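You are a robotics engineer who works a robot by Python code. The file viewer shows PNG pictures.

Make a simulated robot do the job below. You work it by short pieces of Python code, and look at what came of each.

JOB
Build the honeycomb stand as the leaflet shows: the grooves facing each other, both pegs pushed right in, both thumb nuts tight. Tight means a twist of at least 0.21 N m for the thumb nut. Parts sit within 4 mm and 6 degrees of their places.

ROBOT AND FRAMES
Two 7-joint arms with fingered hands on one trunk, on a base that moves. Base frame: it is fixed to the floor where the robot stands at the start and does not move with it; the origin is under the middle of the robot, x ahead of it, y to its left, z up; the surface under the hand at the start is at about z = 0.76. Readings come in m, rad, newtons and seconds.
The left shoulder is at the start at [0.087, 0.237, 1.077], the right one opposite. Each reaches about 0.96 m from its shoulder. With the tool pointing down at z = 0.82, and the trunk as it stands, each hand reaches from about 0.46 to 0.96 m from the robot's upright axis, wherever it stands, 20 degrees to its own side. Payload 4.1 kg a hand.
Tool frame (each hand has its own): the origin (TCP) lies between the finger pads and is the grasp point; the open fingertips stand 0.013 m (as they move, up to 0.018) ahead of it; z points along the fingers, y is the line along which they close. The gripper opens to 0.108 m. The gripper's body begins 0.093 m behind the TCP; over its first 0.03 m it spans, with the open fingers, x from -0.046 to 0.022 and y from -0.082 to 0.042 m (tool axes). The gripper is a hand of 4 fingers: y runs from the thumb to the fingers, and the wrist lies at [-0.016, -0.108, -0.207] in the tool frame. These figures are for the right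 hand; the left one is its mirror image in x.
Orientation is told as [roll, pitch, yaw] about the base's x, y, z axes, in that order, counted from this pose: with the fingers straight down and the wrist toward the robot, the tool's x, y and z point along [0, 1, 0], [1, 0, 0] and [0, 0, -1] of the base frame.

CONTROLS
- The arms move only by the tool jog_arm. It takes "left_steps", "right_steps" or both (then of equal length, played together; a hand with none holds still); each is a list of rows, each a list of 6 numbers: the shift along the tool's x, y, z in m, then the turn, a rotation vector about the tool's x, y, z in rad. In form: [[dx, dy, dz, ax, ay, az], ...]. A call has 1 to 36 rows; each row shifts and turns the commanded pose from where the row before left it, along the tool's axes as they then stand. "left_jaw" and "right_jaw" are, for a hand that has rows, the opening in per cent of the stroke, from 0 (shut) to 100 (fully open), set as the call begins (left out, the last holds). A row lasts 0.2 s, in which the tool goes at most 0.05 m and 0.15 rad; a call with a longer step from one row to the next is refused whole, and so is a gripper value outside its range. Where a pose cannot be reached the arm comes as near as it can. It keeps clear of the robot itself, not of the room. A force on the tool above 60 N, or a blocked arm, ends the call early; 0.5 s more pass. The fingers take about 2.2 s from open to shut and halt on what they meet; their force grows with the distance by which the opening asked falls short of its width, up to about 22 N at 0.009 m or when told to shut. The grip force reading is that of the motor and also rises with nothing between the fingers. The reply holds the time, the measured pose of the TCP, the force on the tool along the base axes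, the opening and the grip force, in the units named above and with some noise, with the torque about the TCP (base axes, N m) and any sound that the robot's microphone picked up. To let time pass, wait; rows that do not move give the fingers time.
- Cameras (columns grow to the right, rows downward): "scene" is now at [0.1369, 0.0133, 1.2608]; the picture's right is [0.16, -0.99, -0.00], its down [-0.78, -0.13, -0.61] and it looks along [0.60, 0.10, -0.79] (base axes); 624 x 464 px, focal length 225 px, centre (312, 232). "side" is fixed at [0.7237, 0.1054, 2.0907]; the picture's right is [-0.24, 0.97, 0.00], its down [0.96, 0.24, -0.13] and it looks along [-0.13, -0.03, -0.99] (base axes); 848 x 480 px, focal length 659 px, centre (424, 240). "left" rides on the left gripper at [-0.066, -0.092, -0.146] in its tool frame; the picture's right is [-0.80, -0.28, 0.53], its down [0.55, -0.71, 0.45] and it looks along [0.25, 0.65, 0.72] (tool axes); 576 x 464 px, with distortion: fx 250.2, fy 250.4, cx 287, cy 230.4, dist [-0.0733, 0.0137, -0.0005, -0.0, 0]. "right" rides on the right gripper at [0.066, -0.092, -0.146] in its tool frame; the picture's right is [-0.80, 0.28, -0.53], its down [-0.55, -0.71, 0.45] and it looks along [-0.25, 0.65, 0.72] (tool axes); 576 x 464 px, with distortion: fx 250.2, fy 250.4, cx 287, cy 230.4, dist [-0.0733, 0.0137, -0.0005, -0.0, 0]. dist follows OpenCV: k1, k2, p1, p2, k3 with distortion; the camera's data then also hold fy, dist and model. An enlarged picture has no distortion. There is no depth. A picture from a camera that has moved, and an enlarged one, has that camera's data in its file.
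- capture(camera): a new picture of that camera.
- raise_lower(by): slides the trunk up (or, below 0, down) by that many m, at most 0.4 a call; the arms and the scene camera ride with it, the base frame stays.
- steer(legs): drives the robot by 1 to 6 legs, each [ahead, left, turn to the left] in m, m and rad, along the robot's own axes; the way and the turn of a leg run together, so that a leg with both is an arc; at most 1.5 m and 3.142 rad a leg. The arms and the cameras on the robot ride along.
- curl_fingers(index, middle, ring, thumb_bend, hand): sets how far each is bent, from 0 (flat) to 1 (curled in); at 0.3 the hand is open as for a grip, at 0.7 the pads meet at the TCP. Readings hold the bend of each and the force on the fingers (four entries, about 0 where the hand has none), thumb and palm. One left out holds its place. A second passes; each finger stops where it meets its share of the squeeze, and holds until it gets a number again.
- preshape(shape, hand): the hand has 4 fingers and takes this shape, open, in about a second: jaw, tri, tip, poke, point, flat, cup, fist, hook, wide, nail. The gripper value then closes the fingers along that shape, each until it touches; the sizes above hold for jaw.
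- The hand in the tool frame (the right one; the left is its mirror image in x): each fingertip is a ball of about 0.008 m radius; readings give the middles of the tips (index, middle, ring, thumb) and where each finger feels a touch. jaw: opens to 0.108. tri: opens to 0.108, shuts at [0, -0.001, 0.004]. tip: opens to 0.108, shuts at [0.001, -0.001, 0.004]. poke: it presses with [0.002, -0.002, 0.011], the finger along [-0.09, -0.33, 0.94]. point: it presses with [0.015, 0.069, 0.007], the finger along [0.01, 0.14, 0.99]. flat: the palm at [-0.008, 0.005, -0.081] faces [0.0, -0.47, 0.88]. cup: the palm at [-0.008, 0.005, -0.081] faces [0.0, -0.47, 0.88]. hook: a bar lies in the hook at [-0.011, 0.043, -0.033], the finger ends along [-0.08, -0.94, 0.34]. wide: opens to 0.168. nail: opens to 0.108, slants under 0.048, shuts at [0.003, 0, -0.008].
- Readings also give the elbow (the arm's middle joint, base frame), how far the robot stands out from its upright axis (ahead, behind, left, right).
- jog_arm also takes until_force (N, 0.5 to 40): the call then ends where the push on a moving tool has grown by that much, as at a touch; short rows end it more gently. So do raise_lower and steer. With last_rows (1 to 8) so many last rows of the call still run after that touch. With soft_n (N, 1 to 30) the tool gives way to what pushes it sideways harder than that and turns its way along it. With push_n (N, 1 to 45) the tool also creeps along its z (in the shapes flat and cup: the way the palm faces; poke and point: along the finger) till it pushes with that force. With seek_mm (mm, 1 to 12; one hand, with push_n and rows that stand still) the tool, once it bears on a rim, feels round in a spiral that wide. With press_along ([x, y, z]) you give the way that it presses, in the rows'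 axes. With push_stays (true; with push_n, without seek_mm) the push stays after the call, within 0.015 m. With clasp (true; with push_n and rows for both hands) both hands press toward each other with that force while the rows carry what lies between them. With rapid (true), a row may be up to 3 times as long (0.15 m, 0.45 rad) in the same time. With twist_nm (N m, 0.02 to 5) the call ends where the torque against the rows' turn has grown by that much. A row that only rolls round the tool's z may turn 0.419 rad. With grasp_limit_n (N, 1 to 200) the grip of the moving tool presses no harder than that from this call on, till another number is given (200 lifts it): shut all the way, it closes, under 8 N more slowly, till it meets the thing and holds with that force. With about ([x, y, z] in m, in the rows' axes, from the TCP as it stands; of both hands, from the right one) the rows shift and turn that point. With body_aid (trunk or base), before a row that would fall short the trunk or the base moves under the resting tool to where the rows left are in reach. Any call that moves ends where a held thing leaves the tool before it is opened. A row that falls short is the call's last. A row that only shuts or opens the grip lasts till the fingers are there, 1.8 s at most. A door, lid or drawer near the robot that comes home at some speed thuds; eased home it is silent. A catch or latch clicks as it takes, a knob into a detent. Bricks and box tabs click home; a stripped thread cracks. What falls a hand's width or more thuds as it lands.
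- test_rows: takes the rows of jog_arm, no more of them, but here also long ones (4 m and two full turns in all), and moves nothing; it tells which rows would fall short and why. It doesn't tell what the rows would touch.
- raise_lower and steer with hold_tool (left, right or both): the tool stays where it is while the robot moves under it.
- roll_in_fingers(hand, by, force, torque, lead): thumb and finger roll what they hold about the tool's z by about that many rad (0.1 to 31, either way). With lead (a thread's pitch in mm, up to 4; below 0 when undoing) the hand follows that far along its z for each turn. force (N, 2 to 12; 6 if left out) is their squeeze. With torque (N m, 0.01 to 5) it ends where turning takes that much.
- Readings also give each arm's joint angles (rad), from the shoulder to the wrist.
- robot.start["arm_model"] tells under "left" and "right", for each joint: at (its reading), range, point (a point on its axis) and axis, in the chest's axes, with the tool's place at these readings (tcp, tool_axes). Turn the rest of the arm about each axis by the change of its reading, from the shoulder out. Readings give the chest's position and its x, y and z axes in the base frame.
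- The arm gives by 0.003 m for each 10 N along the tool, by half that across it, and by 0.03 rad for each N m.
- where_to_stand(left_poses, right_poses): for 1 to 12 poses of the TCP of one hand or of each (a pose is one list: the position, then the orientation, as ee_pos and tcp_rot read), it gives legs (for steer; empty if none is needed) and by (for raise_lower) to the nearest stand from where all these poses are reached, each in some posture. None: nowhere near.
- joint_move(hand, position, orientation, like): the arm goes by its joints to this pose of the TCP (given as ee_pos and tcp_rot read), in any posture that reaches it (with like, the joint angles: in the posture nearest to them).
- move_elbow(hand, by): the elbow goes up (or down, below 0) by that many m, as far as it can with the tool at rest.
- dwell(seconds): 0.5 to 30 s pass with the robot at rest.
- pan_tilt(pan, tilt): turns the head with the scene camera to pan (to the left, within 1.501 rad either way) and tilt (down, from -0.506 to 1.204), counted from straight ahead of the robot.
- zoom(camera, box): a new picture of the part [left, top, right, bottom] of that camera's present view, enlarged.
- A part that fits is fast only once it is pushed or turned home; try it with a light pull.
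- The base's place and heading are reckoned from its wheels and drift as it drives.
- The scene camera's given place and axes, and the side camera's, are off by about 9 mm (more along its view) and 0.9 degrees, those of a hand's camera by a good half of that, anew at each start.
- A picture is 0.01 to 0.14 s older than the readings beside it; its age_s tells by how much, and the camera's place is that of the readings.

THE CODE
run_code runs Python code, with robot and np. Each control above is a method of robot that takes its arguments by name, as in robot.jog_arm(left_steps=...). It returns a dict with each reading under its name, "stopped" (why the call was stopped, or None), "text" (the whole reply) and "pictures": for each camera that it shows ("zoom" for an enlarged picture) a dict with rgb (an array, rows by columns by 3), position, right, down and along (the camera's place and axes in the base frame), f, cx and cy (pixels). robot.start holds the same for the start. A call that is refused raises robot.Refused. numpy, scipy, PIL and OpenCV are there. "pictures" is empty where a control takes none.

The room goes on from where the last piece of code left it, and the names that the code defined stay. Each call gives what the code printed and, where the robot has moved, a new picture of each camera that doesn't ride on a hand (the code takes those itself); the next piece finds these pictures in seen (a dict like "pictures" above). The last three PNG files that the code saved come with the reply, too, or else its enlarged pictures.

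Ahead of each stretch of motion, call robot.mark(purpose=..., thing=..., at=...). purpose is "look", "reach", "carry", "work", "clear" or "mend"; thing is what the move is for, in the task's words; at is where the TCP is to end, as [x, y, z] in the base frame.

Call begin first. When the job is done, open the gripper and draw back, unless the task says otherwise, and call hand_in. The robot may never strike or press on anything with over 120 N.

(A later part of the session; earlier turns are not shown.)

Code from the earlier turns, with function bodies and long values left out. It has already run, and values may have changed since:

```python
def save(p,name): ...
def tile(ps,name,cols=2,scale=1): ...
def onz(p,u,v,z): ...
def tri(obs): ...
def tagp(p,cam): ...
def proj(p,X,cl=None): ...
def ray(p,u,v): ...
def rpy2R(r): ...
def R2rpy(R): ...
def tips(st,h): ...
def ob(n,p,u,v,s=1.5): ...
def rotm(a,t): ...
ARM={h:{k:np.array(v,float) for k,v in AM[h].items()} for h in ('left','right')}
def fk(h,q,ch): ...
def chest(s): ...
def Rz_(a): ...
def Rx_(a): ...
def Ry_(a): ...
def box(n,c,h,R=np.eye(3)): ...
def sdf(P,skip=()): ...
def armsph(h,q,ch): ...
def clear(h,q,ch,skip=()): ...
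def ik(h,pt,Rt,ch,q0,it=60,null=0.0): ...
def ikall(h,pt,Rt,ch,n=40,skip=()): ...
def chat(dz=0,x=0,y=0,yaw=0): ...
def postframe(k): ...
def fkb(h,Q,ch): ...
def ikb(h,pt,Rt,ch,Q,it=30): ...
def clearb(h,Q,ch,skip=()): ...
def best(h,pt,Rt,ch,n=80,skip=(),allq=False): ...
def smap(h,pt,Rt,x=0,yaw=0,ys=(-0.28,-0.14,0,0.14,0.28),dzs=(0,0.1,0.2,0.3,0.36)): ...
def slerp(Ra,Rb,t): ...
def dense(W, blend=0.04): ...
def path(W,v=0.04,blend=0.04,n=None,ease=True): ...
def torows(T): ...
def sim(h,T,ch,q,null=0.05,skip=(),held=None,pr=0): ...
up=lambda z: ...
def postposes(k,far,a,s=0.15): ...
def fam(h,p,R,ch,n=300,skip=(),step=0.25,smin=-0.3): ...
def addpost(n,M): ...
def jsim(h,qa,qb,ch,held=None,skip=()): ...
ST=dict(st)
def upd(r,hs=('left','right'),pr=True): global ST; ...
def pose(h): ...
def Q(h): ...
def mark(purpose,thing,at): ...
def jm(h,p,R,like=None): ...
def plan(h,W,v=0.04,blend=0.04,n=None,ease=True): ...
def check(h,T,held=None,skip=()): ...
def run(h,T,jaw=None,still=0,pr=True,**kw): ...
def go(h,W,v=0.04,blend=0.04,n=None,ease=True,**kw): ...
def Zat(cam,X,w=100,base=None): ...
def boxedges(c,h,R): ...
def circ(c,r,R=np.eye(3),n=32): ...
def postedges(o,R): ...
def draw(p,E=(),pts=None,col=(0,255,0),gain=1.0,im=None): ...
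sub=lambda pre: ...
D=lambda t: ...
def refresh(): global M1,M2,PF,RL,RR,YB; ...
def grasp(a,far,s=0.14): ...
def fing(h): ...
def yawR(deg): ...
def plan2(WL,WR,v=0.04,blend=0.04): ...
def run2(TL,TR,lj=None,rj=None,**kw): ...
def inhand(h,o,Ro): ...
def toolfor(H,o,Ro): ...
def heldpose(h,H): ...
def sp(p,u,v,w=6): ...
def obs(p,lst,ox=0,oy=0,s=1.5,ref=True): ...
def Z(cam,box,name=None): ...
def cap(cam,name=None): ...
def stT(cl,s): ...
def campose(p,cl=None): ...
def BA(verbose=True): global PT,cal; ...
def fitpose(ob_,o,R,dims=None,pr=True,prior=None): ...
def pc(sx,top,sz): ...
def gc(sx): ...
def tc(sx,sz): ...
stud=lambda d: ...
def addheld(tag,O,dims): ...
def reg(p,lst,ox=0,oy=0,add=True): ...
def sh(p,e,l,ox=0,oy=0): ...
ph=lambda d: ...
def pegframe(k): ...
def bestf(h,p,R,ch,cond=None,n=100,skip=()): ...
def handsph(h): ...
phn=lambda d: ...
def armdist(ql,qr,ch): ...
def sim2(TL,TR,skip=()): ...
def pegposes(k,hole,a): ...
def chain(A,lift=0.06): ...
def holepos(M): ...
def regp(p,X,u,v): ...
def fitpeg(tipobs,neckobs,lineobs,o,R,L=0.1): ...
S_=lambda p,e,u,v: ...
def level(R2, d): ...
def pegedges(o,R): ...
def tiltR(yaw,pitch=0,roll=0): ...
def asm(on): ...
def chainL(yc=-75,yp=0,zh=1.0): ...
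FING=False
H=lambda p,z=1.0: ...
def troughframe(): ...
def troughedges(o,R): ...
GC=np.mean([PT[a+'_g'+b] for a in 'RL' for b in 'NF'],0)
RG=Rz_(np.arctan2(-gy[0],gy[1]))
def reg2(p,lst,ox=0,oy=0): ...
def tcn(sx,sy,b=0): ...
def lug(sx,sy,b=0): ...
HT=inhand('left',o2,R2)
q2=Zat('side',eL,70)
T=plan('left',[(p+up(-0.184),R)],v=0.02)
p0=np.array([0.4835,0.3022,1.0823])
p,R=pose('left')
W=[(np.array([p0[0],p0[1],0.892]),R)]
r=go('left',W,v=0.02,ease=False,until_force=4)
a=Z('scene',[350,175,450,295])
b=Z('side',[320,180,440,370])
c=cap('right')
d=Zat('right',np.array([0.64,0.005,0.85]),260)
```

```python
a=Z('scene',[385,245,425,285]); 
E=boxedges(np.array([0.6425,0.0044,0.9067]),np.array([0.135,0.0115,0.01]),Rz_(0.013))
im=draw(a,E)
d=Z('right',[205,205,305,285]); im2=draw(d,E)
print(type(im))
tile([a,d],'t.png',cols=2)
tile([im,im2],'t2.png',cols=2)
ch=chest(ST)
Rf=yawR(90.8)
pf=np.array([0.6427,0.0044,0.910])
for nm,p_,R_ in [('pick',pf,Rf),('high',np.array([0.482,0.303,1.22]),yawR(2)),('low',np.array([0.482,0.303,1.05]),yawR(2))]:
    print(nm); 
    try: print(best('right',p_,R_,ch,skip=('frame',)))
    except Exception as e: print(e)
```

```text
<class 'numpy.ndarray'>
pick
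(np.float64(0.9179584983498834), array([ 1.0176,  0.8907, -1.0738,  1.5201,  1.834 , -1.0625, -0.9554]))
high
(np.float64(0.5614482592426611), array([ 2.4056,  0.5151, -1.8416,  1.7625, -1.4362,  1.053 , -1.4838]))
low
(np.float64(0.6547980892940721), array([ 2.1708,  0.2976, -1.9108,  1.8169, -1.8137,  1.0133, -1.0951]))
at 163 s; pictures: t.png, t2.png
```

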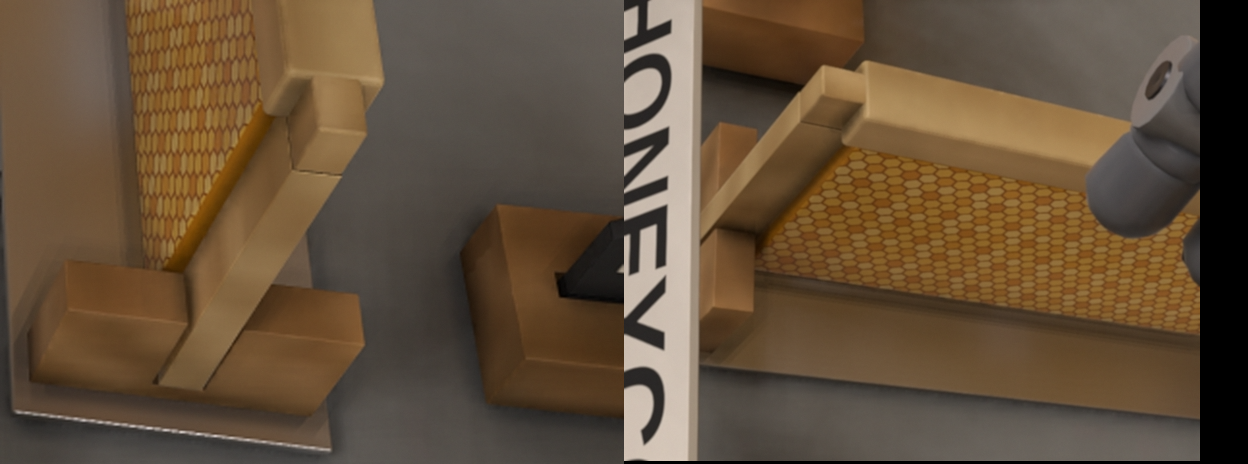

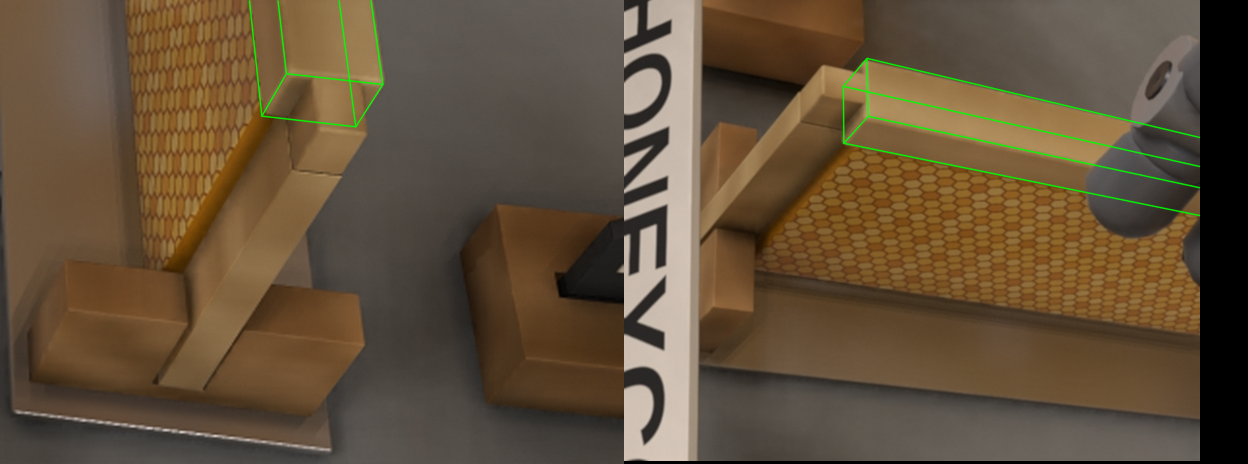

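```python
ch=chest(ST)
qR=Q('right'); pR,RR=pose('right')
Rf=yawR(90.8); pf=np.array([0.6427,0.0044,0.909])
W1=[(pR,RR),(pf+up(0.10)+np.array([-0.01,-0.01,0]),Rf),(pf+up(0.04),Rf),(pf,Rf)]
T1=path(W1)
o=sim('right',T1,ch,qR,null=0,skip=('frame',)); print(o)
q1=o[1]
Rg=yawR(2.05)
W2=[(pf,Rf),(pf+up(0.12),Rf),(np.array([0.61,0.08,1.25]),yawR(70)),(np.array([0.482,0.303,1.25]),Rg),(np.array([0.482,0.303,1.21]),Rg)]
T2=path(W2)
o=sim('right',T2,ch,q1,null=0,skip=('frame',)); print(o)
q2=o[1]
o=sim('right',path([W2[-1],(np.array([0.482,0.303,1.05]),Rg)]),ch,q2,null=0,skip=('frame',)); print(o)
for nm,p_,R_ in [('pick',pf,Rf),('high',np.array([0.482,0.303,1.22]),yawR(2)),('low',np.array([0.482,0.303,1.05]),yawR(2))]:
    print(nm); fam('right',p_,R_,ch,skip=('frame',))
```

```text
(array([ 1.2376,  0.911 , -1.6713,  1.1724, -0.6654,  0.8847,  1.5786]), {'n': 14, 'bad': [], 'clear': (0.124, 'leaf', 8, 13), 'margin': 0.58, 'held': (9,)})
Traceback (most recent call last):
  File "code104", line 11, in <module>
    o=sim('right',T2,ch,q1,null=0,skip=('frame',)); print(o)
  File "code14", line 36, in sim
    q,ok=ik(h,p,R,ch,q,30,null)
         ~~^^^^^^^^^^^^^^^^^^^^
  File "code12", line 45, in ik
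    q=np.array(q0,float); lo,hi=ARM[h]['range'].T; lo=lo+0.02;hi=hi-0.02
TypeError: float() argument must be a string or a real number, not 'dict'
at 163 s; pictures: none, as the robot has not moved
```

```python
q1=sim('right',T1,ch,qR,null=0,skip=('frame',))[0]
o=sim('right',T2,ch,q1,null=0,skip=('frame',)); print(o)
q2=o[0]
o=sim('right',path([W2[-1],(np.array([0.482,0.303,1.05]),Rg)]),ch,q2,null=0,skip=('frame',)); print(o)
for nm,p_,R_ in [('pick',pf,Rf),('high',np.array([0.482,0.303,1.22]),yawR(2)),('low',np.array([0.482,0.303,1.05]),yawR(2))]:
    print(nm); fam('right',p_,R_,ch,skip=('frame',))
print(ARM['right']['range'], ARM['left']['range'])
```

```text
(array([ 2.9451,  0.1752, -2.3663,  2.1575,  1.8172, -0.2913,  2.0405]), {'n': 23, 'bad': [15, 16, 17], 'clear': (0.04, 'body', 4, 22), 'margin': 0.02, 'held': (9,)})
(array([ 2.5626,  0.0744, -2.3991,  2.1681,  0.9055, -0.5124,  2.8696]), {'n': 8, 'bad': [], 'clear': (0.027, 'body', 4, 2), 'margin': 0.02, 'held': (9,)})
pick
   0.93 [ 1.02  0.89 -1.09  1.52  1.84 -1.05 -0.96] elb [ 0.37 -0.27  1.19] 0.093 ('leaf', 6)
   0.87 [ 1.24  0.91 -1.67  1.17 -0.67  0.89  1.58] elb [ 0.39 -0.26  1.24] 0.124 ('leaf', 8)
   0.63 [ 1.34  0.93 -1.59  1.48  2.24 -0.79 -1.14] elb [ 0.4  -0.26  1.28] 0.127 ('wall', 13)
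   0.57 [ 0.97  0.83 -1.06  1.1  -1.18  1.15  1.77] elb [ 0.37 -0.26  1.16] 0.057 ('leaf', 6)
   0.34 [ 1.51  0.87 -2.22  1.29 -0.07  0.71  1.23] elb [ 0.41 -0.23  1.31] 0.127 ('wall', 13)
   0.25 [ 1.62 -0.15  2.21  1.1  -1.16 -1.65 -2.3 ] elb [0.44 0.1  1.25] 0.089 ('wall', 14)
   0.22 [ 1.64 -0.18  2.35  1.51  1.92  1.67  0.44] elb [0.43 0.11 1.25] 0.095 ('postRs', 6)
   0.05 [ 1.31 -0.28  1.49  1.18 -0.6  -1.96 -2.09] elb [0.41 0.11 1.15] 0.023 ('postRs', 6)
   0.02 [ 1.78  0.58 -2.55  1.2  -2.72 -0.8  -2.  ] elb [ 0.45 -0.11  1.38] 0.111 ('wall', 14)
high
   0.73 [ 2.23  0.54 -1.63  1.76 -1.58  1.26 -1.47] elb [ 0.38 -0.03  1.55] 0.165 ('body', 4)
   0.35 [ 1.91  0.53 -1.33  2.16  1.31 -1.63  2.  ] elb [ 0.43 -0.05  1.45] 0.132 ('body', 14)
   0.35 [ 2.57  0.49 -1.99  2.17  1.55 -0.85  2.1 ] elb [0.29 0.02 1.63] 0.107 ('body', 4)
   0.33 [ 2.63  0.42 -2.14  1.77 -1.19  0.76 -1.58] elb [0.27 0.04 1.63] 0.094 ('body', 4)
   0.26 [ 1.82  0.47 -1.11  1.77 -1.9   1.74 -1.55] elb [ 0.45 -0.04  1.41] 0.172 ('body', 13)
   0.01 [ 2.95  0.19 -2.35  2.14  1.9  -0.31  1.96] elb [0.16 0.14 1.65] 0.042 ('body', 4)
low
   0.69 [ 2.11  0.32 -1.85  1.82 -1.85  1.08 -1.12] elb [0.41 0.04 1.48] 0.111 ('postR', 21)
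   0.35 [ 1.58  0.37 -1.29  1.85 -2.19  1.66 -1.41] elb [ 0.46 -0.03  1.3 ] 0.111 ('postR', 21)
   0.33 [ 1.62  0.4  -1.56  2.18  0.91 -1.63  2.13] elb [ 0.46 -0.04  1.32] 0.111 ('postR', 21)
   0.32 [ 2.23  0.3  -2.1   2.19  1.04 -0.97  2.52] elb [0.39 0.06 1.51] 0.111 ('postR', 21)
   0.3 [ 2.52  0.08 -2.27  1.8  -1.56  0.54 -1.01] elb [0.3  0.15 1.55] 0.087 ('body', 4)
   0.01 [ 2.75 -0.16 -2.55  1.82 -1.02  0.13 -1.33] elb [0.22 0.23 1.55] 0.017 ('body', 4)
[[-1.1519  2.9671]
 [-0.4014  2.5656]
 [-2.5656  2.5656]
 [ 0.0349  2.5133]
 [-2.8623  2.8623]
 [-2.0071  2.0071]
 [-3.002   3.002 ]] [[-1.1519  2.9671]
 [-0.4014  2.5656]
 [-2.5656  2.5656]
 [ 0.0349  2.5133]
 [-2.8623  2.8623]
 [-2.0071  2.0071]
 [-3.002   3.002 ]]
at 163 s; pictures: none, as the robot has not moved
```

```python
qL=Q('left'); pL,RL=pose('left')
RfL=yawR(-89.2)
print('left pick'); fam('left',pf,RfL,ch,skip=('frame',))
W1=[(pL,RL),(pL+up(0.16),RL),(np.array([0.58,0.18,1.14]),yawR(-45)),(pf+up(0.10),RfL),(pf,RfL)]
T1=path(W1)
o=sim('left',T1,ch,qL,null=0,skip=('frame',)); print(o)
q1=o[0]
W2=[(pf,RfL),(pf+up(0.12),RfL),(np.array([0.62,0.07,1.25]),yawR(-70)),(np.array([0.482,0.303,1.25]),Rg),(np.array([0.482,0.303,1.21]),Rg)]
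T2=path(W2)
o=sim('left',T2,ch,q1,null=0,skip=('frame',)); print(o)
q2=o[0]
o=sim('left',path([W2[-1],(np.array([0.482,0.303,1.05]),Rg)]),ch,q2,null=0,skip=('frame',)); print(o)
print('left high'); fam('left',np.array([0.482,0.303,1.25]),Rg,ch,skip=('frame',))
pb=np.array([0.4337,0.5695,0.771])
print('left bar'); fam('left',pb,yawR(-90.9),ch)
print('left bar+'); fam('left',pb,yawR(89.1),ch)
print('right bar'); fam('right',pb,yawR(89.1),ch)
```

```text
left pick
   0.48 [ 1.49  0.18 -1.59  1.08  1.98 -0.67 -0.59] elb [0.46 0.36 1.24] 0.048 ('postR', 16)
   0.47 [ 1.56  0.13 -2.09  0.8  -0.18  0.63  1.8 ] elb [0.45 0.35 1.25] 0.048 ('postR', 16)
   0.43 [ 1.24  0.14 -1.15  1.1   1.48 -0.96 -0.52] elb [0.44 0.37 1.16] 0.043 ('postRs', 10)
   0.39 [ 1.41  0.14 -1.69  0.69 -0.75  0.77  2.01] elb [0.45 0.36 1.21] 0.048 ('postR', 16)
   0.34 [ 1.08 -0.06 -0.45  0.64 -2.09  1.23  2.07] elb [0.4  0.33 1.11] 0.048 ('postR', 16)
   0.33 [ 1.66  0.11 -1.89  0.99  2.53 -0.56 -0.87] elb [0.45 0.32 1.29] 0.048 ('postR', 16)
   0.33 [ 1.28  0.1  -1.26  0.63 -1.25  0.93  2.1 ] elb [0.44 0.36 1.17] 0.048 ('postR', 16)
   0.19 [ 1.68  0.09 -2.37  0.92  0.34  0.56  1.53] elb [0.45 0.32 1.29] 0.048 ('postR', 16)
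   0.13 [ 1.   -0.27  0.19  0.73 -2.72  1.42  1.91] elb [0.37 0.28 1.08] 0.013 ('postR', 8)
(array([ 1.2132,  0.3045, -1.2238,  1.4137, -2.2429,  0.8271, -2.9161]), {'n': 23, 'bad': [14, 15, 16, 17, 18, 19, 20, 21, 22], 'clear': (-0.023, 'postRs', 13, 22), 'margin': 0.09, 'held': (9,)})
(array([ 1.9293,  1.1203, -1.4319,  2.1688, -1.7373,  1.4046, -1.6014]), {'n': 23, 'bad': [0, 1, 2, 3, 4, 5, 6, 7, 8, 9, 10, 11], 'clear': (-0.023, 'postRs', 13, 0), 'margin': 0.07, 'held': (9,)})
(array([ 1.6836,  0.9657, -1.588 ,  2.259 , -2.1376,  1.3538, -1.3297]), {'n': 8, 'bad': [], 'clear': (0.112, 'postL', 21, 7), 'margin': 0.25, 'held': (9,)})
left high
   0.4 [ 2.53  1.06 -2.12  2.11 -1.48  0.97 -1.68] elb [0.26 0.59 1.61] 0.17 ('body', 13)
   0.4 [ 1.79  1.11 -1.15  2.11 -1.71  1.6  -1.7 ] elb [0.36 0.65 1.45] 0.17 ('body', 13)
   0.02 [ 1.42  0.93 -0.77  2.5   1.34 -1.98  1.74] elb [0.4  0.63 1.33] 0.124 ('body', 14)
   0.01 [ 2.69  1.02 -2.33  2.5   1.39 -0.82  1.93] elb [0.22 0.57 1.64] 0.128 ('body', 14)
   0.01 [ 1.44  0.89 -0.64  2.11 -1.89  2.   -1.8 ] elb [0.41 0.62 1.33] 0.17 ('body', 13)
left bar
   0.21 [ 0.12  0.93 -0.35  1.39 -1.51  1.31  1.47] elb [0.13 0.73 1.04] 0.021 ('base', 21)
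   0.21 [ 1.14  1.28 -1.93  1.73  2.55 -0.51 -1.8 ] elb [0.29 0.75 1.27] 0.021 ('base', 21)
   0.21 [ 0.38  1.25 -0.89  1.82  1.83 -0.88 -1.32] elb [0.18 0.78 1.16] 0.021 ('base', 21)
   0.21 [ 1.1   1.28 -2.2   1.6  -0.07  0.53  0.69] elb [0.28 0.76 1.26] 0.021 ('base', 21)
   0.21 [ 0.05  0.81 -0.18  1.81  1.43 -1.46 -1.29] elb [0.11 0.71 1.01] 0.021 ('base', 21)
   0.21 [ 0.08  0.55  0.2   1.4  -1.99  1.75  1.39] elb [0.12 0.64 0.96] 0.021 ('base', 21)
   0.21 [ 0.35  1.2  -0.94  1.42 -1.08  0.95  1.36] elb [0.17 0.77 1.13] 0.021 ('base', 21)
   0.21 [ 0.67  1.3  -1.51  1.48 -0.69  0.72  1.15] elb [0.22 0.78 1.2 ] 0.021 ('base', 21)
   0.21 [ 0.75  1.33 -1.41  1.8   2.1  -0.65 -1.47] elb [0.23 0.78 1.22] 0.021 ('base', 21)
left bar+
   -0.26 [ 0.02  0.35 -0.39  1.87 -0.29 -1.98  1.84] elb [0.1  0.55 0.91] -0.026 ('postL', 13)
   -0.26 [ 0.27  0.85 -0.94  2.01  0.34 -1.99  2.52] elb [0.18 0.7  1.02] -0.026 ('postL', 13)
   -0.26 [ 0.66  1.05 -1.47  2.08  0.65 -1.77  2.91] elb [0.26 0.73 1.13] -0.026 ('postL', 13)
   -0.26 [ 1.27  0.97 -2.27  2.1   0.87 -1.35 -2.99] elb [0.38 0.67 1.25] -0.026 ('postL', 13)
   -0.26 [-0.01  0.04  0.19  2.05  2.53  1.84 -2.  ] elb [0.09 0.46 0.89] -0.026 ('postL', 13)
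   -0.26 [ 0.26  0.82 -0.56  1.88 -2.85  1.98 -1.03] elb [0.18 0.7  1.02] -0.026 ('postL', 12)
right bar
at 163 s; pictures: none, as the robot has not moved
```

```python
ppre=pf+np.array([0,0,0.09])
for seed in [[1.02,0.89,-1.09,1.52,1.84,-1.05,-0.96],[1.34,0.93,-1.59,1.48,2.24,-0.79,-1.14]]:
    qa,ok=ik('right',ppre,Rf,ch,np.array(seed))
    print(ok,qa.round(2)); print(jsim('right',qR,qa,ch,skip=('frame',)))
    q1,o=sim('right',path([(ppre,Rf),(pf,Rf)]),ch,qa,null=0,skip=('frame',)); print(q1.round(2),o)
    W2=[(pf,Rf),(pf+up(0.12),Rf),(np.array([0.61,0.08,1.25]),yawR(70)),(np.array([0.482,0.303,1.25]),Rg),(np.array([0.482,0.303,1.21]),Rg)]
    q2,o=sim('right',path(W2),ch,q1,null=0,skip=('frame',)); print(q2.round(2),o)
    q3,o=sim('right',path([W2[-1],(np.array([0.482,0.303,1.05]),Rg)]),ch,q2,null=0,skip=('frame',)); print(q3.round(2),o)
print('left place'); fam('left',np.array([0.482,0.303,1.075]),Rg,ch)
print('left place hi'); fam('left',np.array([0.482,0.303,1.12]),Rg,ch)
```

```text
True [ 1.12  0.97 -1.04  1.61  1.91 -1.14 -0.86]
{'clear': (0.061, 'wall', 21, np.float64(0.71)), 'dev': np.float64(0.292), 'lo': array([ 0.44, -0.2 ,  1.  ]), 'hi': array([0.79, 0.  , 1.28]), 'held': 9}
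[ 1.02  0.89 -1.09  1.52  1.84 -1.05 -0.96] {'n': 6, 'bad': [], 'clear': (0.093, 'leaf', 6, 5), 'margin': 0.87, 'held': (9,)}
[ 1.9   0.53 -1.34  2.17  1.29 -1.63  2.01] {'n': 23, 'bad': [], 'clear': (0.093, 'leaf', 6, 0), 'margin': 0.3, 'held': (9,)}
[ 1.68  0.41 -1.61  2.19  0.93 -1.57  2.17] {'n': 8, 'bad': [], 'clear': (0.111, 'postR', 21, 7), 'margin': 0.31, 'held': (9,)}
True [ 1.47  1.02 -1.57  1.57  2.28 -0.87 -1.06]
{'clear': (0.065, 'wall', 21, np.float64(0.71)), 'dev': np.float64(0.275), 'lo': array([ 0.44, -0.2 ,  1.  ]), 'hi': array([0.78, 0.  , 1.26]), 'held': 9}
[ 1.34  0.93 -1.59  1.48  2.24 -0.79 -1.15] {'n': 6, 'bad': [], 'clear': (0.127, 'wall', 13, 5), 'margin': 0.58, 'held': (9,)}
[ 2.6   0.46 -2.05  2.18  1.53 -0.79  2.14] {'n': 23, 'bad': [], 'clear': (0.1, 'body', 4, 21), 'margin': 0.3, 'held': (9,)}
[ 2.33  0.25 -2.18  2.19  1.03 -0.85  2.59] {'n': 8, 'bad': [], 'clear': (0.1, 'body', 4, 0), 'margin': 0.3, 'held': (9,)}
left place
   0.27 [ 2.28  0.76 -2.22  2.24 -2.05  0.86 -1.01] elb [0.36 0.5  1.56] 0.125 ('postL', 21)
   0.26 [ 1.72  0.99 -1.56  2.26 -2.07  1.36 -1.37] elb [0.39 0.62 1.41] 0.125 ('postL', 21)
   0.25 [ 1.29  0.94 -1.04  2.27 -2.17  1.69 -1.61] elb [0.4  0.65 1.28] 0.125 ('postL', 21)
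left place hi
   0.29 [ 2.38  0.83 -2.23  2.23 -1.89  0.82 -1.17] elb [0.33 0.52 1.59] 0.149 ('postLs', 21)
   0.27 [ 1.66  1.04 -1.35  2.25 -1.98  1.47 -1.49] elb [0.38 0.64 1.4 ] 0.149 ('postLs', 21)
   0.18 [ 1.25  0.91 -0.84  2.25 -2.11  1.83 -1.7 ] elb [0.4  0.64 1.27] 0.149 ('postLs', 21)
at 163 s; pictures: none, as the robot has not moved
```

```python
Rg2=yawR(182.05)
for z in (1.25,1.21,1.05):
    print('right place 182',z); fam('right',np.array([0.482,0.303,z]),Rg2,ch,skip=('frame',))
for z in (1.12,1.075):
    print('left place 182',z); fam('left',np.array([0.482,0.303,z]),Rg2,ch,skip=('frame',))
print(ST['trunk travel left (down, up)'],ST['chest position'])
```

```text
right place 182 1.25
   0.28 [ 2.26  0.28 -2.21  1.1  -0.03  1.72  0.69] elb [0.38 0.06 1.52] 0.151 ('body', 4)
   0.21 [ 2.02  0.35 -1.38  1.22  2.65 -1.8  -1.79] elb [0.42 0.03 1.47] 0.179 ('wall', 13)
   0.17 [ 1.99  0.33 -1.67  1.01 -0.47  1.84  1.  ] elb [0.43 0.03 1.44] 0.143 ('wall', 14)
   0.09 [ 2.52  0.01 -2.47  1.   -2.71 -1.82 -2.51] elb [0.3  0.17 1.54] 0.084 ('body', 4)
right place 182 1.21
   0.36 [ 2.21  0.27 -2.21  1.14 -0.07  1.65  0.68] elb [0.39 0.06 1.5 ] 0.158 ('wall', 14)
   0.22 [ 1.9   0.32 -1.63  1.04 -0.56  1.79  1.02] elb [0.44 0.02 1.41] 0.142 ('wall', 14)
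   0.17 [ 1.81  0.32 -1.15  1.31  2.43 -1.84 -1.64] elb [0.45 0.01 1.39] 0.179 ('wall', 13)
   0.03 [ 2.14  0.31 -1.68  1.23  2.83 -1.66 -1.99] elb [0.4  0.05 1.49] 0.169 ('body', 4)
   0.01 [ 2.45  0.06 -2.34  1.08 -2.85 -1.69 -2.46] elb [0.32 0.15 1.53] 0.101 ('body', 4)
right place 182 1.05
   0.53 [ 1.85  0.23 -1.99  1.12 -0.43  1.48  0.81] elb [0.45 0.04 1.37] 0.112 ('postL', 21)
   0.42 [ 1.68  0.27 -1.4   1.38  2.32 -1.59 -1.78] elb [0.46 0.01 1.33] 0.112 ('postL', 21)
   0.3 [ 1.57  0.23 -1.48  1.04 -0.92  1.71  1.05] elb [0.46 0.02 1.28] 0.112 ('postL', 21)
   0.04 [ 2.15  0.07 -2.53  1.24  0.17  1.37  0.42] elb [0.4  0.12 1.45] 0.112 ('postL', 21)
   0.02 [ 1.32  0.14 -0.89  1.42  1.9  -1.98 -1.53] elb [0.45 0.02 1.19] 0.083 ('postRs', 6)
   0.01 [ 2.27 -0.09 -2.42  1.13 -2.85 -1.43 -2.57] elb [0.36 0.18 1.45] 0.112 ('postL', 21)
   0.01 [ 2.03  0.17 -1.92  1.27  2.85 -1.38 -2.17] elb [0.42 0.09 1.43] 0.112 ('postL', 21)
left place 182 1.12
   0.48 [ 1.95  0.8  -2.09  1.57 -0.53  1.48  0.72] elb [0.41 0.54 1.46] 0.148 ('postRs', 21)
   0.38 [ 1.69  0.86 -1.42  1.82  2.43 -1.63 -1.83] elb [0.42 0.58 1.39] 0.148 ('postRs', 21)
   0.3 [ 1.61  0.83 -1.56  1.53 -0.83  1.7   1.  ] elb [0.43 0.58 1.36] 0.143 ('wall', 14)
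   0.16 [ 2.06  0.76 -1.94  1.77  2.7  -1.41 -2.16] elb [0.4  0.51 1.5 ] 0.148 ('postRs', 21)
   0.02 [ 1.31  0.72 -1.06  1.49 -1.09  1.98  1.2 ] elb [0.43 0.57 1.25] 0.126 ('postLs', 6)
   0.01 [ 1.27  0.72 -0.82  1.84  2.23 -2.   -1.51] elb [0.43 0.58 1.25] 0.132 ('postLs', 5)
left place 182 1.075
   0.55 [ 1.83  0.78 -2.02  1.56 -0.62  1.45  0.76] elb [0.43 0.55 1.42] 0.124 ('postR', 21)
   0.45 [ 1.65  0.83 -1.49  1.83  2.38 -1.55 -1.87] elb [0.43 0.58 1.38] 0.124 ('postR', 21)
   0.32 [ 1.5   0.8  -1.51  1.52 -0.92  1.69  1.01] elb [0.43 0.58 1.32] 0.124 ('postR', 21)
   0.17 [ 2.02  0.71 -2.01  1.77  2.69 -1.31 -2.21] elb [0.41 0.5  1.48] 0.124 ('postR', 21)
   0.09 [ 1.24  0.73 -0.92  1.85  2.16 -1.92 -1.59] elb [0.43 0.59 1.24] 0.121 ('postLs', 6)
   0.05 [ 2.13  0.61 -2.52  1.63 -0.23  1.27  0.41] elb [0.41 0.47 1.5 ] 0.124 ('postR', 21)
   0.01 [ 1.2   0.67 -1.    1.48 -1.2   2.    1.18] elb [0.43 0.57 1.21] 0.086 ('postLs', 6)
[-0.782, 0.158] [-0.006, 0.194, 1.2742]
at 163 s; pictures: none, as the robot has not moved
```

```python
W1=[(pR,RR),(pf+up(0.10)+np.array([-0.01,-0.01,0]),Rf),(pf+up(0.04),Rf),(pf,Rf)]
q1,o=sim('right',path(W1),ch,qR,null=0,skip=('frame',)); print(q1.round(2),o)
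W2=[(pf,Rf),(pf+up(0.12),Rf),(np.array([0.62,0.06,1.245]),yawR(105)),(np.array([0.482,0.303,1.245]),Rg2),(np.array([0.482,0.303,1.21]),Rg2)]
q2,o=sim('right',path(W2),ch,q1,null=0,skip=('frame',),pr=1); print(q2.round(2),o)
q3,o=sim('right',path([W2[-1],(np.array([0.482,0.303,1.05]),Rg2)]),ch,q2,null=0,skip=('frame',)); print(q3.round(2),o)
```

```text
[ 1.24  0.91 -1.67  1.17 -0.67  0.88  1.58] {'n': 14, 'bad': [], 'clear': (0.124, 'leaf', 8, 13), 'margin': 0.58, 'held': (9,)}
0 [0.64 0.   0.91] [ 1.24  0.91 -1.67  1.17 -0.67  0.88  1.58] [ 0.39 -0.26  1.24] 0.124 ('leaf', 8)
1 [0.64 0.   0.92] [ 1.26  0.92 -1.67  1.19 -0.67  0.89  1.59] [ 0.39 -0.26  1.25] 0.127 ('wall', 13)
2 [0.64 0.   0.95] [ 1.3   0.95 -1.67  1.22 -0.67  0.91  1.63] [ 0.39 -0.27  1.26] 0.127 ('wall', 13)
3 [0.64 0.   0.99] [ 1.36  0.99 -1.67  1.26 -0.67  0.95  1.68] [ 0.39 -0.27  1.29] 0.127 ('wall', 13)
4 [0.64 0.01 1.03] [ 1.42  1.02 -1.66  1.29 -0.67  0.99  1.72] [ 0.38 -0.27  1.31] 0.127 ('wall', 13)
5 [0.64 0.01 1.07] [ 1.48  1.03 -1.66  1.3  -0.66  1.05  1.74] [ 0.38 -0.27  1.33] 0.126 ('wall', 13)
6 [0.63 0.02 1.11] [ 1.54  1.03 -1.65  1.31 -0.65  1.11  1.75] [ 0.39 -0.27  1.35] 0.125 ('wall', 13)
7 [0.63 0.03 1.14] [ 1.6   1.03 -1.63  1.3  -0.64  1.18  1.77] [ 0.39 -0.26  1.37] 0.122 ('wall', 12)
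8 [0.63 0.04 1.18] [ 1.65  1.02 -1.62  1.28 -0.62  1.25  1.77] [ 0.39 -0.25  1.39] 0.118 ('wall', 14)
9 [0.62 0.05 1.22] [ 1.71  1.   -1.61  1.24 -0.6   1.33  1.77] [ 0.39 -0.24  1.4 ] 0.114 ('wall', 14)
10 [0.61 0.08 1.24] [ 1.75  0.95 -1.59  1.22 -0.58  1.41  1.73] [ 0.4  -0.22  1.41] 0.109 ('wall', 14)
11 [0.6  0.1  1.24] [ 1.75  0.91 -1.58  1.22 -0.58  1.45  1.68] [ 0.41 -0.2   1.41] 0.106 ('wall', 14)
12 [0.59 0.12 1.24] [ 1.76  0.86 -1.57  1.21 -0.57  1.49  1.62] [ 0.42 -0.19  1.41] 0.104 ('wall', 14)
13 [0.57 0.14 1.24] [ 1.77  0.8  -1.56  1.2  -0.57  1.53  1.56] [ 0.42 -0.17  1.41] 0.103 ('wall', 14)
14 [0.56 0.16 1.24] [ 1.78  0.75 -1.55  1.19 -0.57  1.58  1.51] [ 0.43 -0.15  1.41] 0.103 ('wall', 14)
15 [0.55 0.18 1.24] [ 1.8   0.69 -1.54  1.17 -0.57  1.62  1.45] [ 0.44 -0.12  1.41] 0.105 ('wall', 14)
16 [0.54 0.21 1.24] [ 1.81  0.62 -1.53  1.15 -0.58  1.67  1.39] [ 0.44 -0.1   1.41] 0.108 ('wall', 14)
17 [0.53 0.23 1.24] [ 1.83  0.56 -1.53  1.13 -0.58  1.71  1.33] [ 0.45 -0.07  1.41] 0.112 ('wall', 14)
18 [0.51 0.25 1.24] [ 1.84  0.49 -1.52  1.09 -0.59  1.76  1.26] [ 0.45 -0.05  1.41] 0.118 ('wall', 14)
19 [0.5  0.27 1.24] [ 1.86  0.42 -1.52  1.06 -0.59  1.81  1.19] [ 0.45 -0.02  1.41] 0.126 ('wall', 14)
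20 [0.49 0.29 1.24] [ 1.88  0.35 -1.51  1.02 -0.61  1.85  1.12] [0.44 0.01 1.41] 0.135 ('wall', 14)
21 [0.48 0.3  1.22] [ 1.87  0.31 -1.52  1.02 -0.63  1.85  1.07] [0.45 0.02 1.4 ] 0.14 ('wall', 14)
22 [0.48 0.3  1.21] [ 1.85  0.31 -1.53  1.03 -0.64  1.83  1.07] [0.45 0.02 1.4 ] 0.141 ('wall', 14)
[ 1.85  0.31 -1.53  1.03 -0.64  1.83  1.07] {'n': 23, 'bad': [], 'clear': (0.103, 'wall', 14, 13), 'margin': 0.16, 'held': (9,)}
[ 1.65  0.24 -1.63  1.06 -0.78  1.63  0.99] {'n': 8, 'bad': [], 'clear': (0.112, 'postL', 21, 7), 'margin': 0.18, 'held': (9,)}
at 163 s; pictures: none, as the robot has not moved
```

```python
Rb=yawR(-90.9)
pb=np.array([0.4337,0.5695,0.771])
qa,o=sim('left',path([(pL,RL),(pL+np.array([-0.0,0,0.20]),RL)]),ch,qL,null=0,skip=('frame',)); print(qa.round(2),o)
for hov in [np.array([0.45,0.60,1.10]),np.array([0.44,0.59,1.0]),np.array([0.434,0.575,0.90])]:
  for seed in [[0.67,1.3,-1.51,1.48,-0.69,0.72,1.15],[1.1,1.28,-2.2,1.6,-0.07,0.53,0.69]]:
    qp,ok=ik('left',pb,Rb,ch,np.array(seed))
    qb,o=sim('left',path([(pb,Rb),(hov,Rb)]),ch,qp,null=0)
    print(hov,qb.round(2),o['clear'],o['margin']); print('   ',jsim('left',qa,qb,ch))
  W=[(pb,Rb),(pb+up(0.1),Rb),(np.array([0.44,0.575,1.13]),yawR(-100)),(np.array([0.482,0.303,1.13]),Rg2),(np.array([0.482,0.303,1.075]),Rg2)]
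qp,ok=ik('left',pb,Rb,ch,np.array([0.67,1.3,-1.51,1.48,-0.69,0.72,1.15]))
print(sim('left',path(W),ch,qp,null=0))
# rows version
W=[(pL,RL),(pL+up(0.10),RL),(np.array([0.483,0.31,1.10]),yawR(30)),(np.array([0.48,0.38,1.15]),yawR(110)),(np.array([0.47,0.50,1.15]),yawR(190)),(np.array([0.45,0.60,1.10]),Rb)]
T=path(W); print(len(T)); print(sim('left',T,ch,qL,null=0))
```

```text
[ 2.24  0.88 -2.11  2.23 -1.96  0.93 -1.18] {'n': 9, 'bad': [], 'clear': (0.077, 'postR', 16, 1), 'margin': 0.27, 'held': (9,)}
[0.45 0.6  1.1 ] [ 1.1   1.75 -1.37  1.74 -0.68  1.19  1.52] (0.021, 'base', 21, 0) 0.76
    {'clear': (0.009, 'postLs', 21, np.float64(0.58)), 'dev': np.float64(0.057), 'lo': array([0.45, 0.3 , 1.07]), 'hi': array([0.52, 0.6 , 1.1 ]), 'held': 9}
[0.45 0.6  1.1 ] [ 1.99  1.72 -2.44  1.76 -0.52  1.07  1.35] (0.021, 'base', 21, 0) 0.11
    {'clear': (0.034, 'postLs', 21, np.float64(0.46)), 'dev': np.float64(0.05), 'lo': array([0.45, 0.3 , 1.09]), 'hi': array([0.52, 0.6 , 1.1 ]), 'held': 9}
[0.44 0.59 1.  ] [ 0.95  1.67 -1.44  1.77 -0.71  0.98  1.41] (0.021, 'base', 21, 0) 0.75
    {'clear': (-0.019, 'postLs', 20, np.float64(0.67)), 'dev': np.float64(0.054), 'lo': array([0.44, 0.3 , 1.  ]), 'hi': array([0.51, 0.59, 1.1 ]), 'held': 9}
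[0.44 0.59 1.  ] [ 1.75  1.62 -2.45  1.81 -0.41  0.83  1.15] (0.021, 'base', 21, 0) 0.12
    {'clear': (-0.002, 'postLs', 21, np.float64(0.46)), 'dev': np.float64(0.029), 'lo': array([0.44, 0.3 , 1.  ]), 'hi': array([0.49, 0.59, 1.1 ]), 'held': 9}
[0.434 0.575 0.9  ] [ 0.82  1.53 -1.49  1.71 -0.73  0.82  1.32] (0.021, 'base', 21, 0) 0.8
    {'clear': (-0.041, 'postL', 20, np.float64(0.75)), 'dev': np.float64(0.061), 'lo': array([0.43, 0.29, 0.9 ]), 'hi': array([0.5 , 0.57, 1.1 ]), 'held': 9}
[0.434 0.575 0.9  ] [ 1.46  1.48 -2.37  1.79 -0.26  0.62  0.93] (0.021, 'base', 21, 0) 0.2
    {'clear': (-0.038, 'postL', 22, np.float64(0.67)), 'dev': np.float64(0.029), 'lo': array([0.43, 0.3 , 0.9 ]), 'hi': array([0.48, 0.57, 1.1 ]), 'held': 9}
(array([ 1.4331,  0.7838, -1.3946,  1.5075, -0.9825,  1.7522,  1.0486]), {'n': 24, 'bad': [], 'clear': (0.021, 'base', 21, 0), 'margin': 0.22, 'held': (9,)})
45
(array([ 2.0758,  1.6984, -2.5429,  1.7659, -0.4866,  1.0536,  1.3184]), {'n': 45, 'bad': [], 'clear': (0.077, 'postR', 16, 1), 'margin': 0.02, 'held': (9,)})
at 163 s; pictures: none, as the robot has not moved
```

```python
p,R=pose('left')
r=go('left',[(p+up(-0.0025),R)],n=1,ease=False,still=1)
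print(r['left_force'],r['left_ft_torque'],r['left_finger forces'])
```

```text
t 164.3 stopped: None
  left [0.4823, 0.3011, 0.8994] [-0.014, 0.007, 0.031] F [0.8, 0.4, 3.8] T [0.02, -0.04, -0.04] w 0.0423 21.9 q [ 1.75  0.62 -2.12  2.14 -2.48  1.11 -0.81] elb [0.4522, 0.4983, 1.3779]
  | left joints allow a turn about the tool's z of: [2.443, -4.887]
[0.8, 0.4, 3.8] [0.02, -0.04, -0.04] [11.9, 7.2, 3.5, 0.1, 21.8, 0.1]
at 164 s; pictures: scene, side
```

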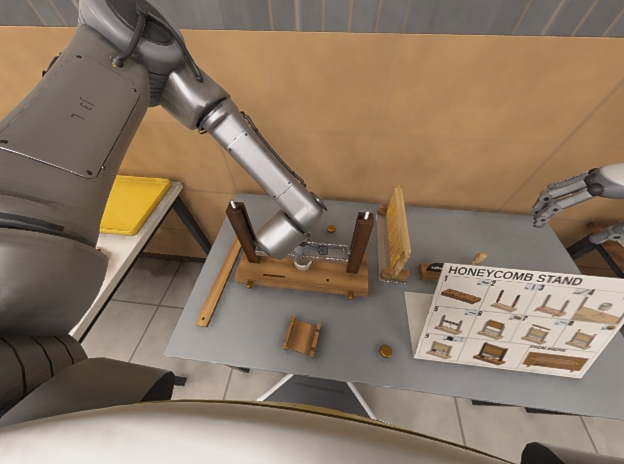

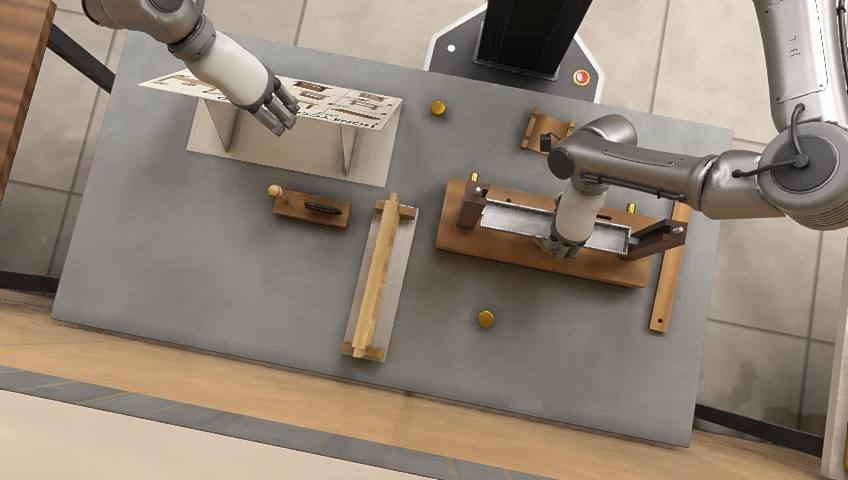

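```python
p,R=pose('left')
mark('clear','trough',[0.483,0.302,1.14])
r=run('left',None,jaw=66,still=1)
print(r['left_finger forces'],r['left_gripper_width'])
p,R=pose('left'); pR,RR=pose('right')
WL=[(p+up(0.06),R),(np.array([0.485,0.31,1.14]),yawR(10))]
ppre=pf+up(0.065)
WR=[(pf+up(0.14)+np.array([-0.02,-0.02,0]),yawR(88)),(ppre,Rf)]
TL,TR=plan2(WL,WR)
print(len(TL),len(TR)); print(sim2(TL,TR,skip=('frame',)))
```

```text
t 167.4 stopped: None
  left [0.4855, 0.3018, 0.899] [-0.014, 0.009, 0.032] F [-0.1, 1.1, -0.1] T [0.0, 0.03, 0.01] w 0.0712 0.1 q [ 1.76  0.62 -2.12  2.14 -2.48  1.11 -0.82] elb [0.4502, 0.5045, 1.3772]
  | left joints allow a turn about the tool's z of: [2.443, -4.887]
[0.1, 0.0, 0.0, 0.1, 0.1, 0.1] 0.0712
12 12
arm-arm 0.276
left {'n': 12, 'bad': [], 'clear': (0.075, 'postR', 16, 0), 'margin': 0.29, 'held': (9,)} [ 2.3   0.92 -2.08  2.2  -1.79  1.02 -1.21] [0.33 0.55 1.57]
right {'n': 12, 'bad': [], 'clear': (0.127, 'wall', 13, 11), 'margin': 0.59, 'held': (9,)} [ 1.33  0.98 -1.66  1.25 -0.68  0.94  1.66] [ 0.39 -0.27  1.28]
every row is in reach
(array([ 2.3025,  0.9173, -2.0785,  2.1995, -1.7937,  1.0241, -1.2094]), array([ 1.3284,  0.9791, -1.6588,  1.2466, -0.6794,  0.9387,  1.6635]))
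at 167 s; pictures: scene, side
```

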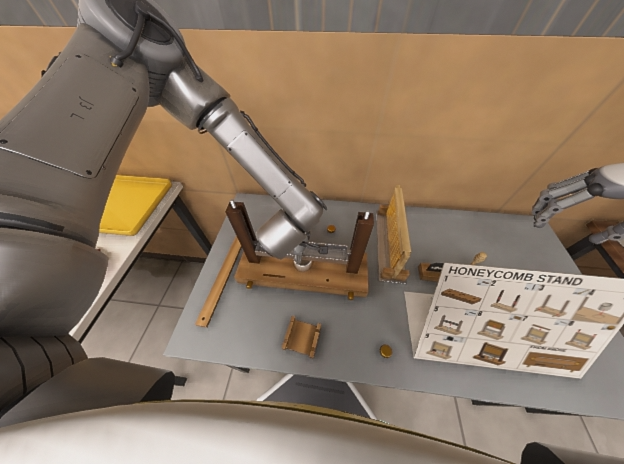

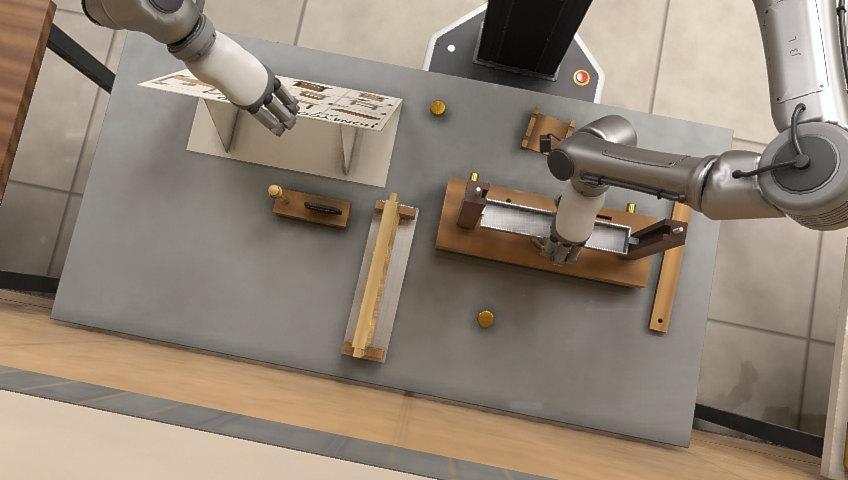

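```python
mark('reach','comb frame',ppre)
r=run2(TL,TR,rj=48)
ch=chest(ST); qa=Q('left')
hov=np.array([0.50,0.60,1.13])
qb,ok=ik('left',hov,Rb,ch,np.array([1.15,1.75,-1.37,1.74,-0.68,1.2,1.52])); print(ok,qb.round(2))
print(jsim('left',qa,qb,ch))
a=cap('right'); b=Z('scene',[215,180,395,310]); c=Z('side',[440,150,700,290]); d=cap('left')
tile([c,b,a,d],'t.png',cols=2)
```

```text
t 170.1 stopped: None
  left [0.4828, 0.3109, 1.1378] [-0.003, -0.005, 0.169] F [-0.1, 0.0, -0.4] T [-0.03, 0.0, 0.04] w 0.0712 0.0 q [ 2.3   0.92 -2.06  2.23 -1.82  1.04 -1.18] elb [0.3315, 0.5543, 1.568]
  right [0.6429, 0.0047, 0.9754] [0.006, 0.0, 1.58] F [-0.2, -0.2, -0.1] T [-0.01, 0.02, 0.01] w 0.0512 0.1 q [ 1.33  0.99 -1.66  1.27 -0.68  0.93  1.67] elb [0.3828, -0.2734, 1.2837]
  | left joints allow a turn about the tool's z of: [0.873, -4.887] | right joints allow a turn about the tool's z of: [1.047, -5.061]
True [ 1.2   1.64 -1.36  1.58 -0.7   1.29  1.57]
{'clear': (0.055, 'postLs', 21, np.float64(0.62)), 'dev': np.float64(0.066), 'lo': array([0.48, 0.3 , 1.11]), 'hi': array([0.55, 0.6 , 1.14]), 'held': 9}
at 170 s; pictures: scene, side, t.png
```

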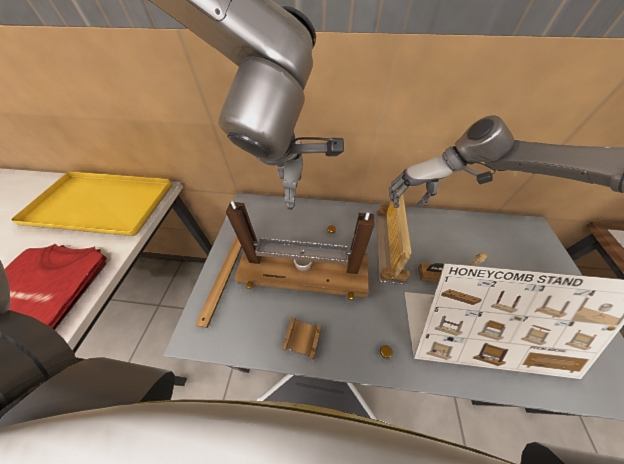

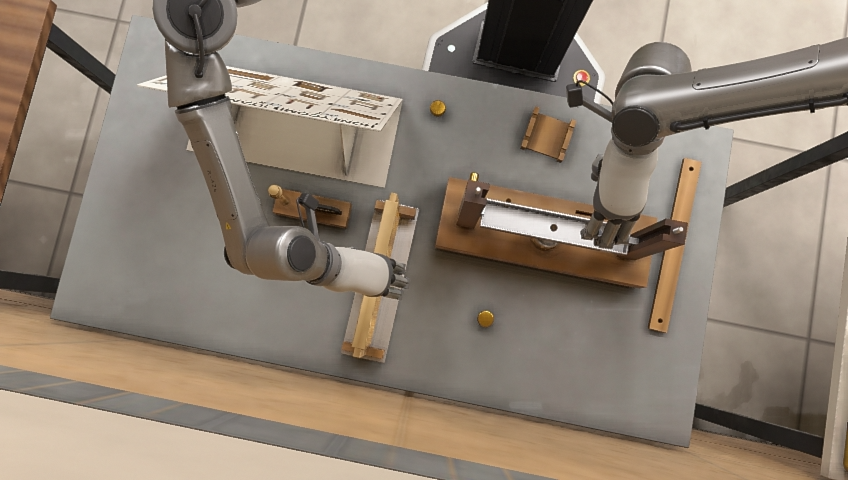

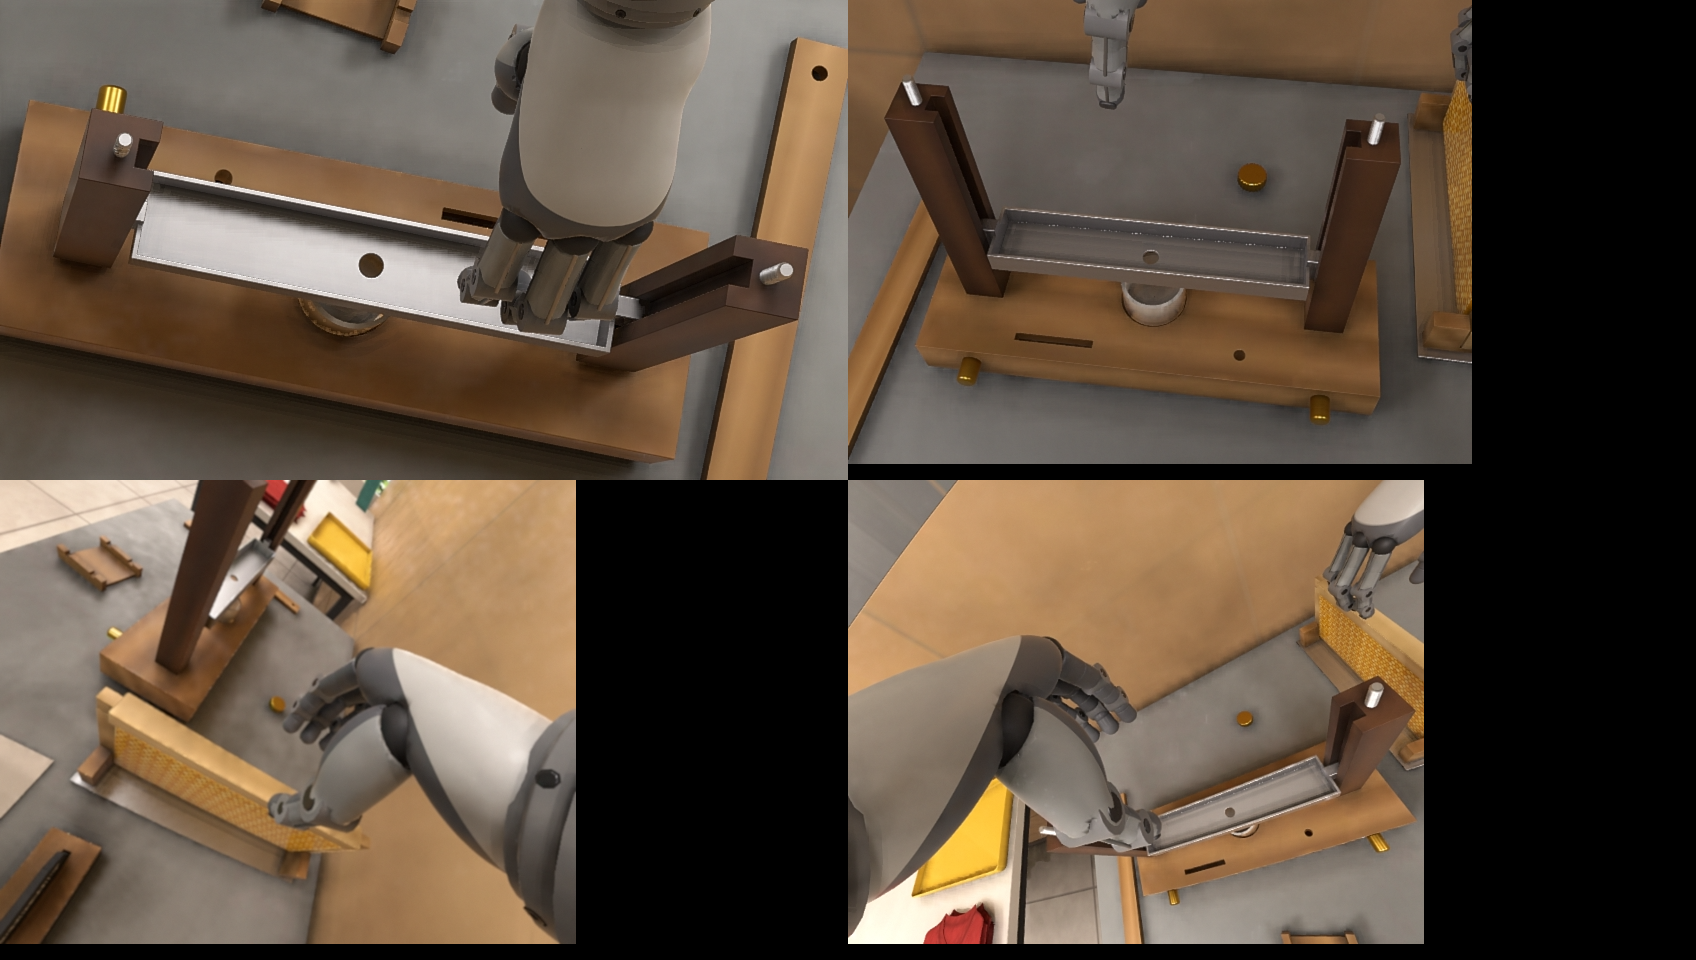

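```python
b=Z('scene',[240,225,370,290]); 
try:
    E=troughedges(np.array([GC[0],GC[1],0.8827]),RG)
except Exception as e: print(e)
print(np.array(E).shape, np.array(E).reshape(-1,3).min(0),np.array(E).reshape(-1,3).max(0))
print(heldpose('left',HT))
a=Z('right',[50,170,390,420])
FC=np.array([0.6425,0.0044,0.9067]); RF=Rz_(0.014)
def frameedges(o,R):
    # o = centre of top rail, x along
    E=boxedges(o,np.array([0.135,0.0118,0.01]),R)
    for s in (-1,1):
        E=list(E)+list(boxedges(o+R@np.array([s*0.1425,0,-0.0635]),np.array([0.0076,0.0058,0.0745]),R))
    return E
im=draw(a,frameedges(FC,RF))
s=Z('side',[320,180,440,370]); im2=draw(s,frameedges(FC,RF))
tile([im,im2],'t.png')
```

```text
(36, 2, 3) [0.4516 0.1525 0.8617] [0.5126 0.4541 0.891 ]
(array([0.4796, 0.3119, 1.1445]), array([[ 0.9847, -0.1743, -0.0044],
       [ 0.1742,  0.9845, -0.0211],
       [ 0.008 ,  0.02  ,  0.9998]]))
at 170 s; pictures: t.png
```

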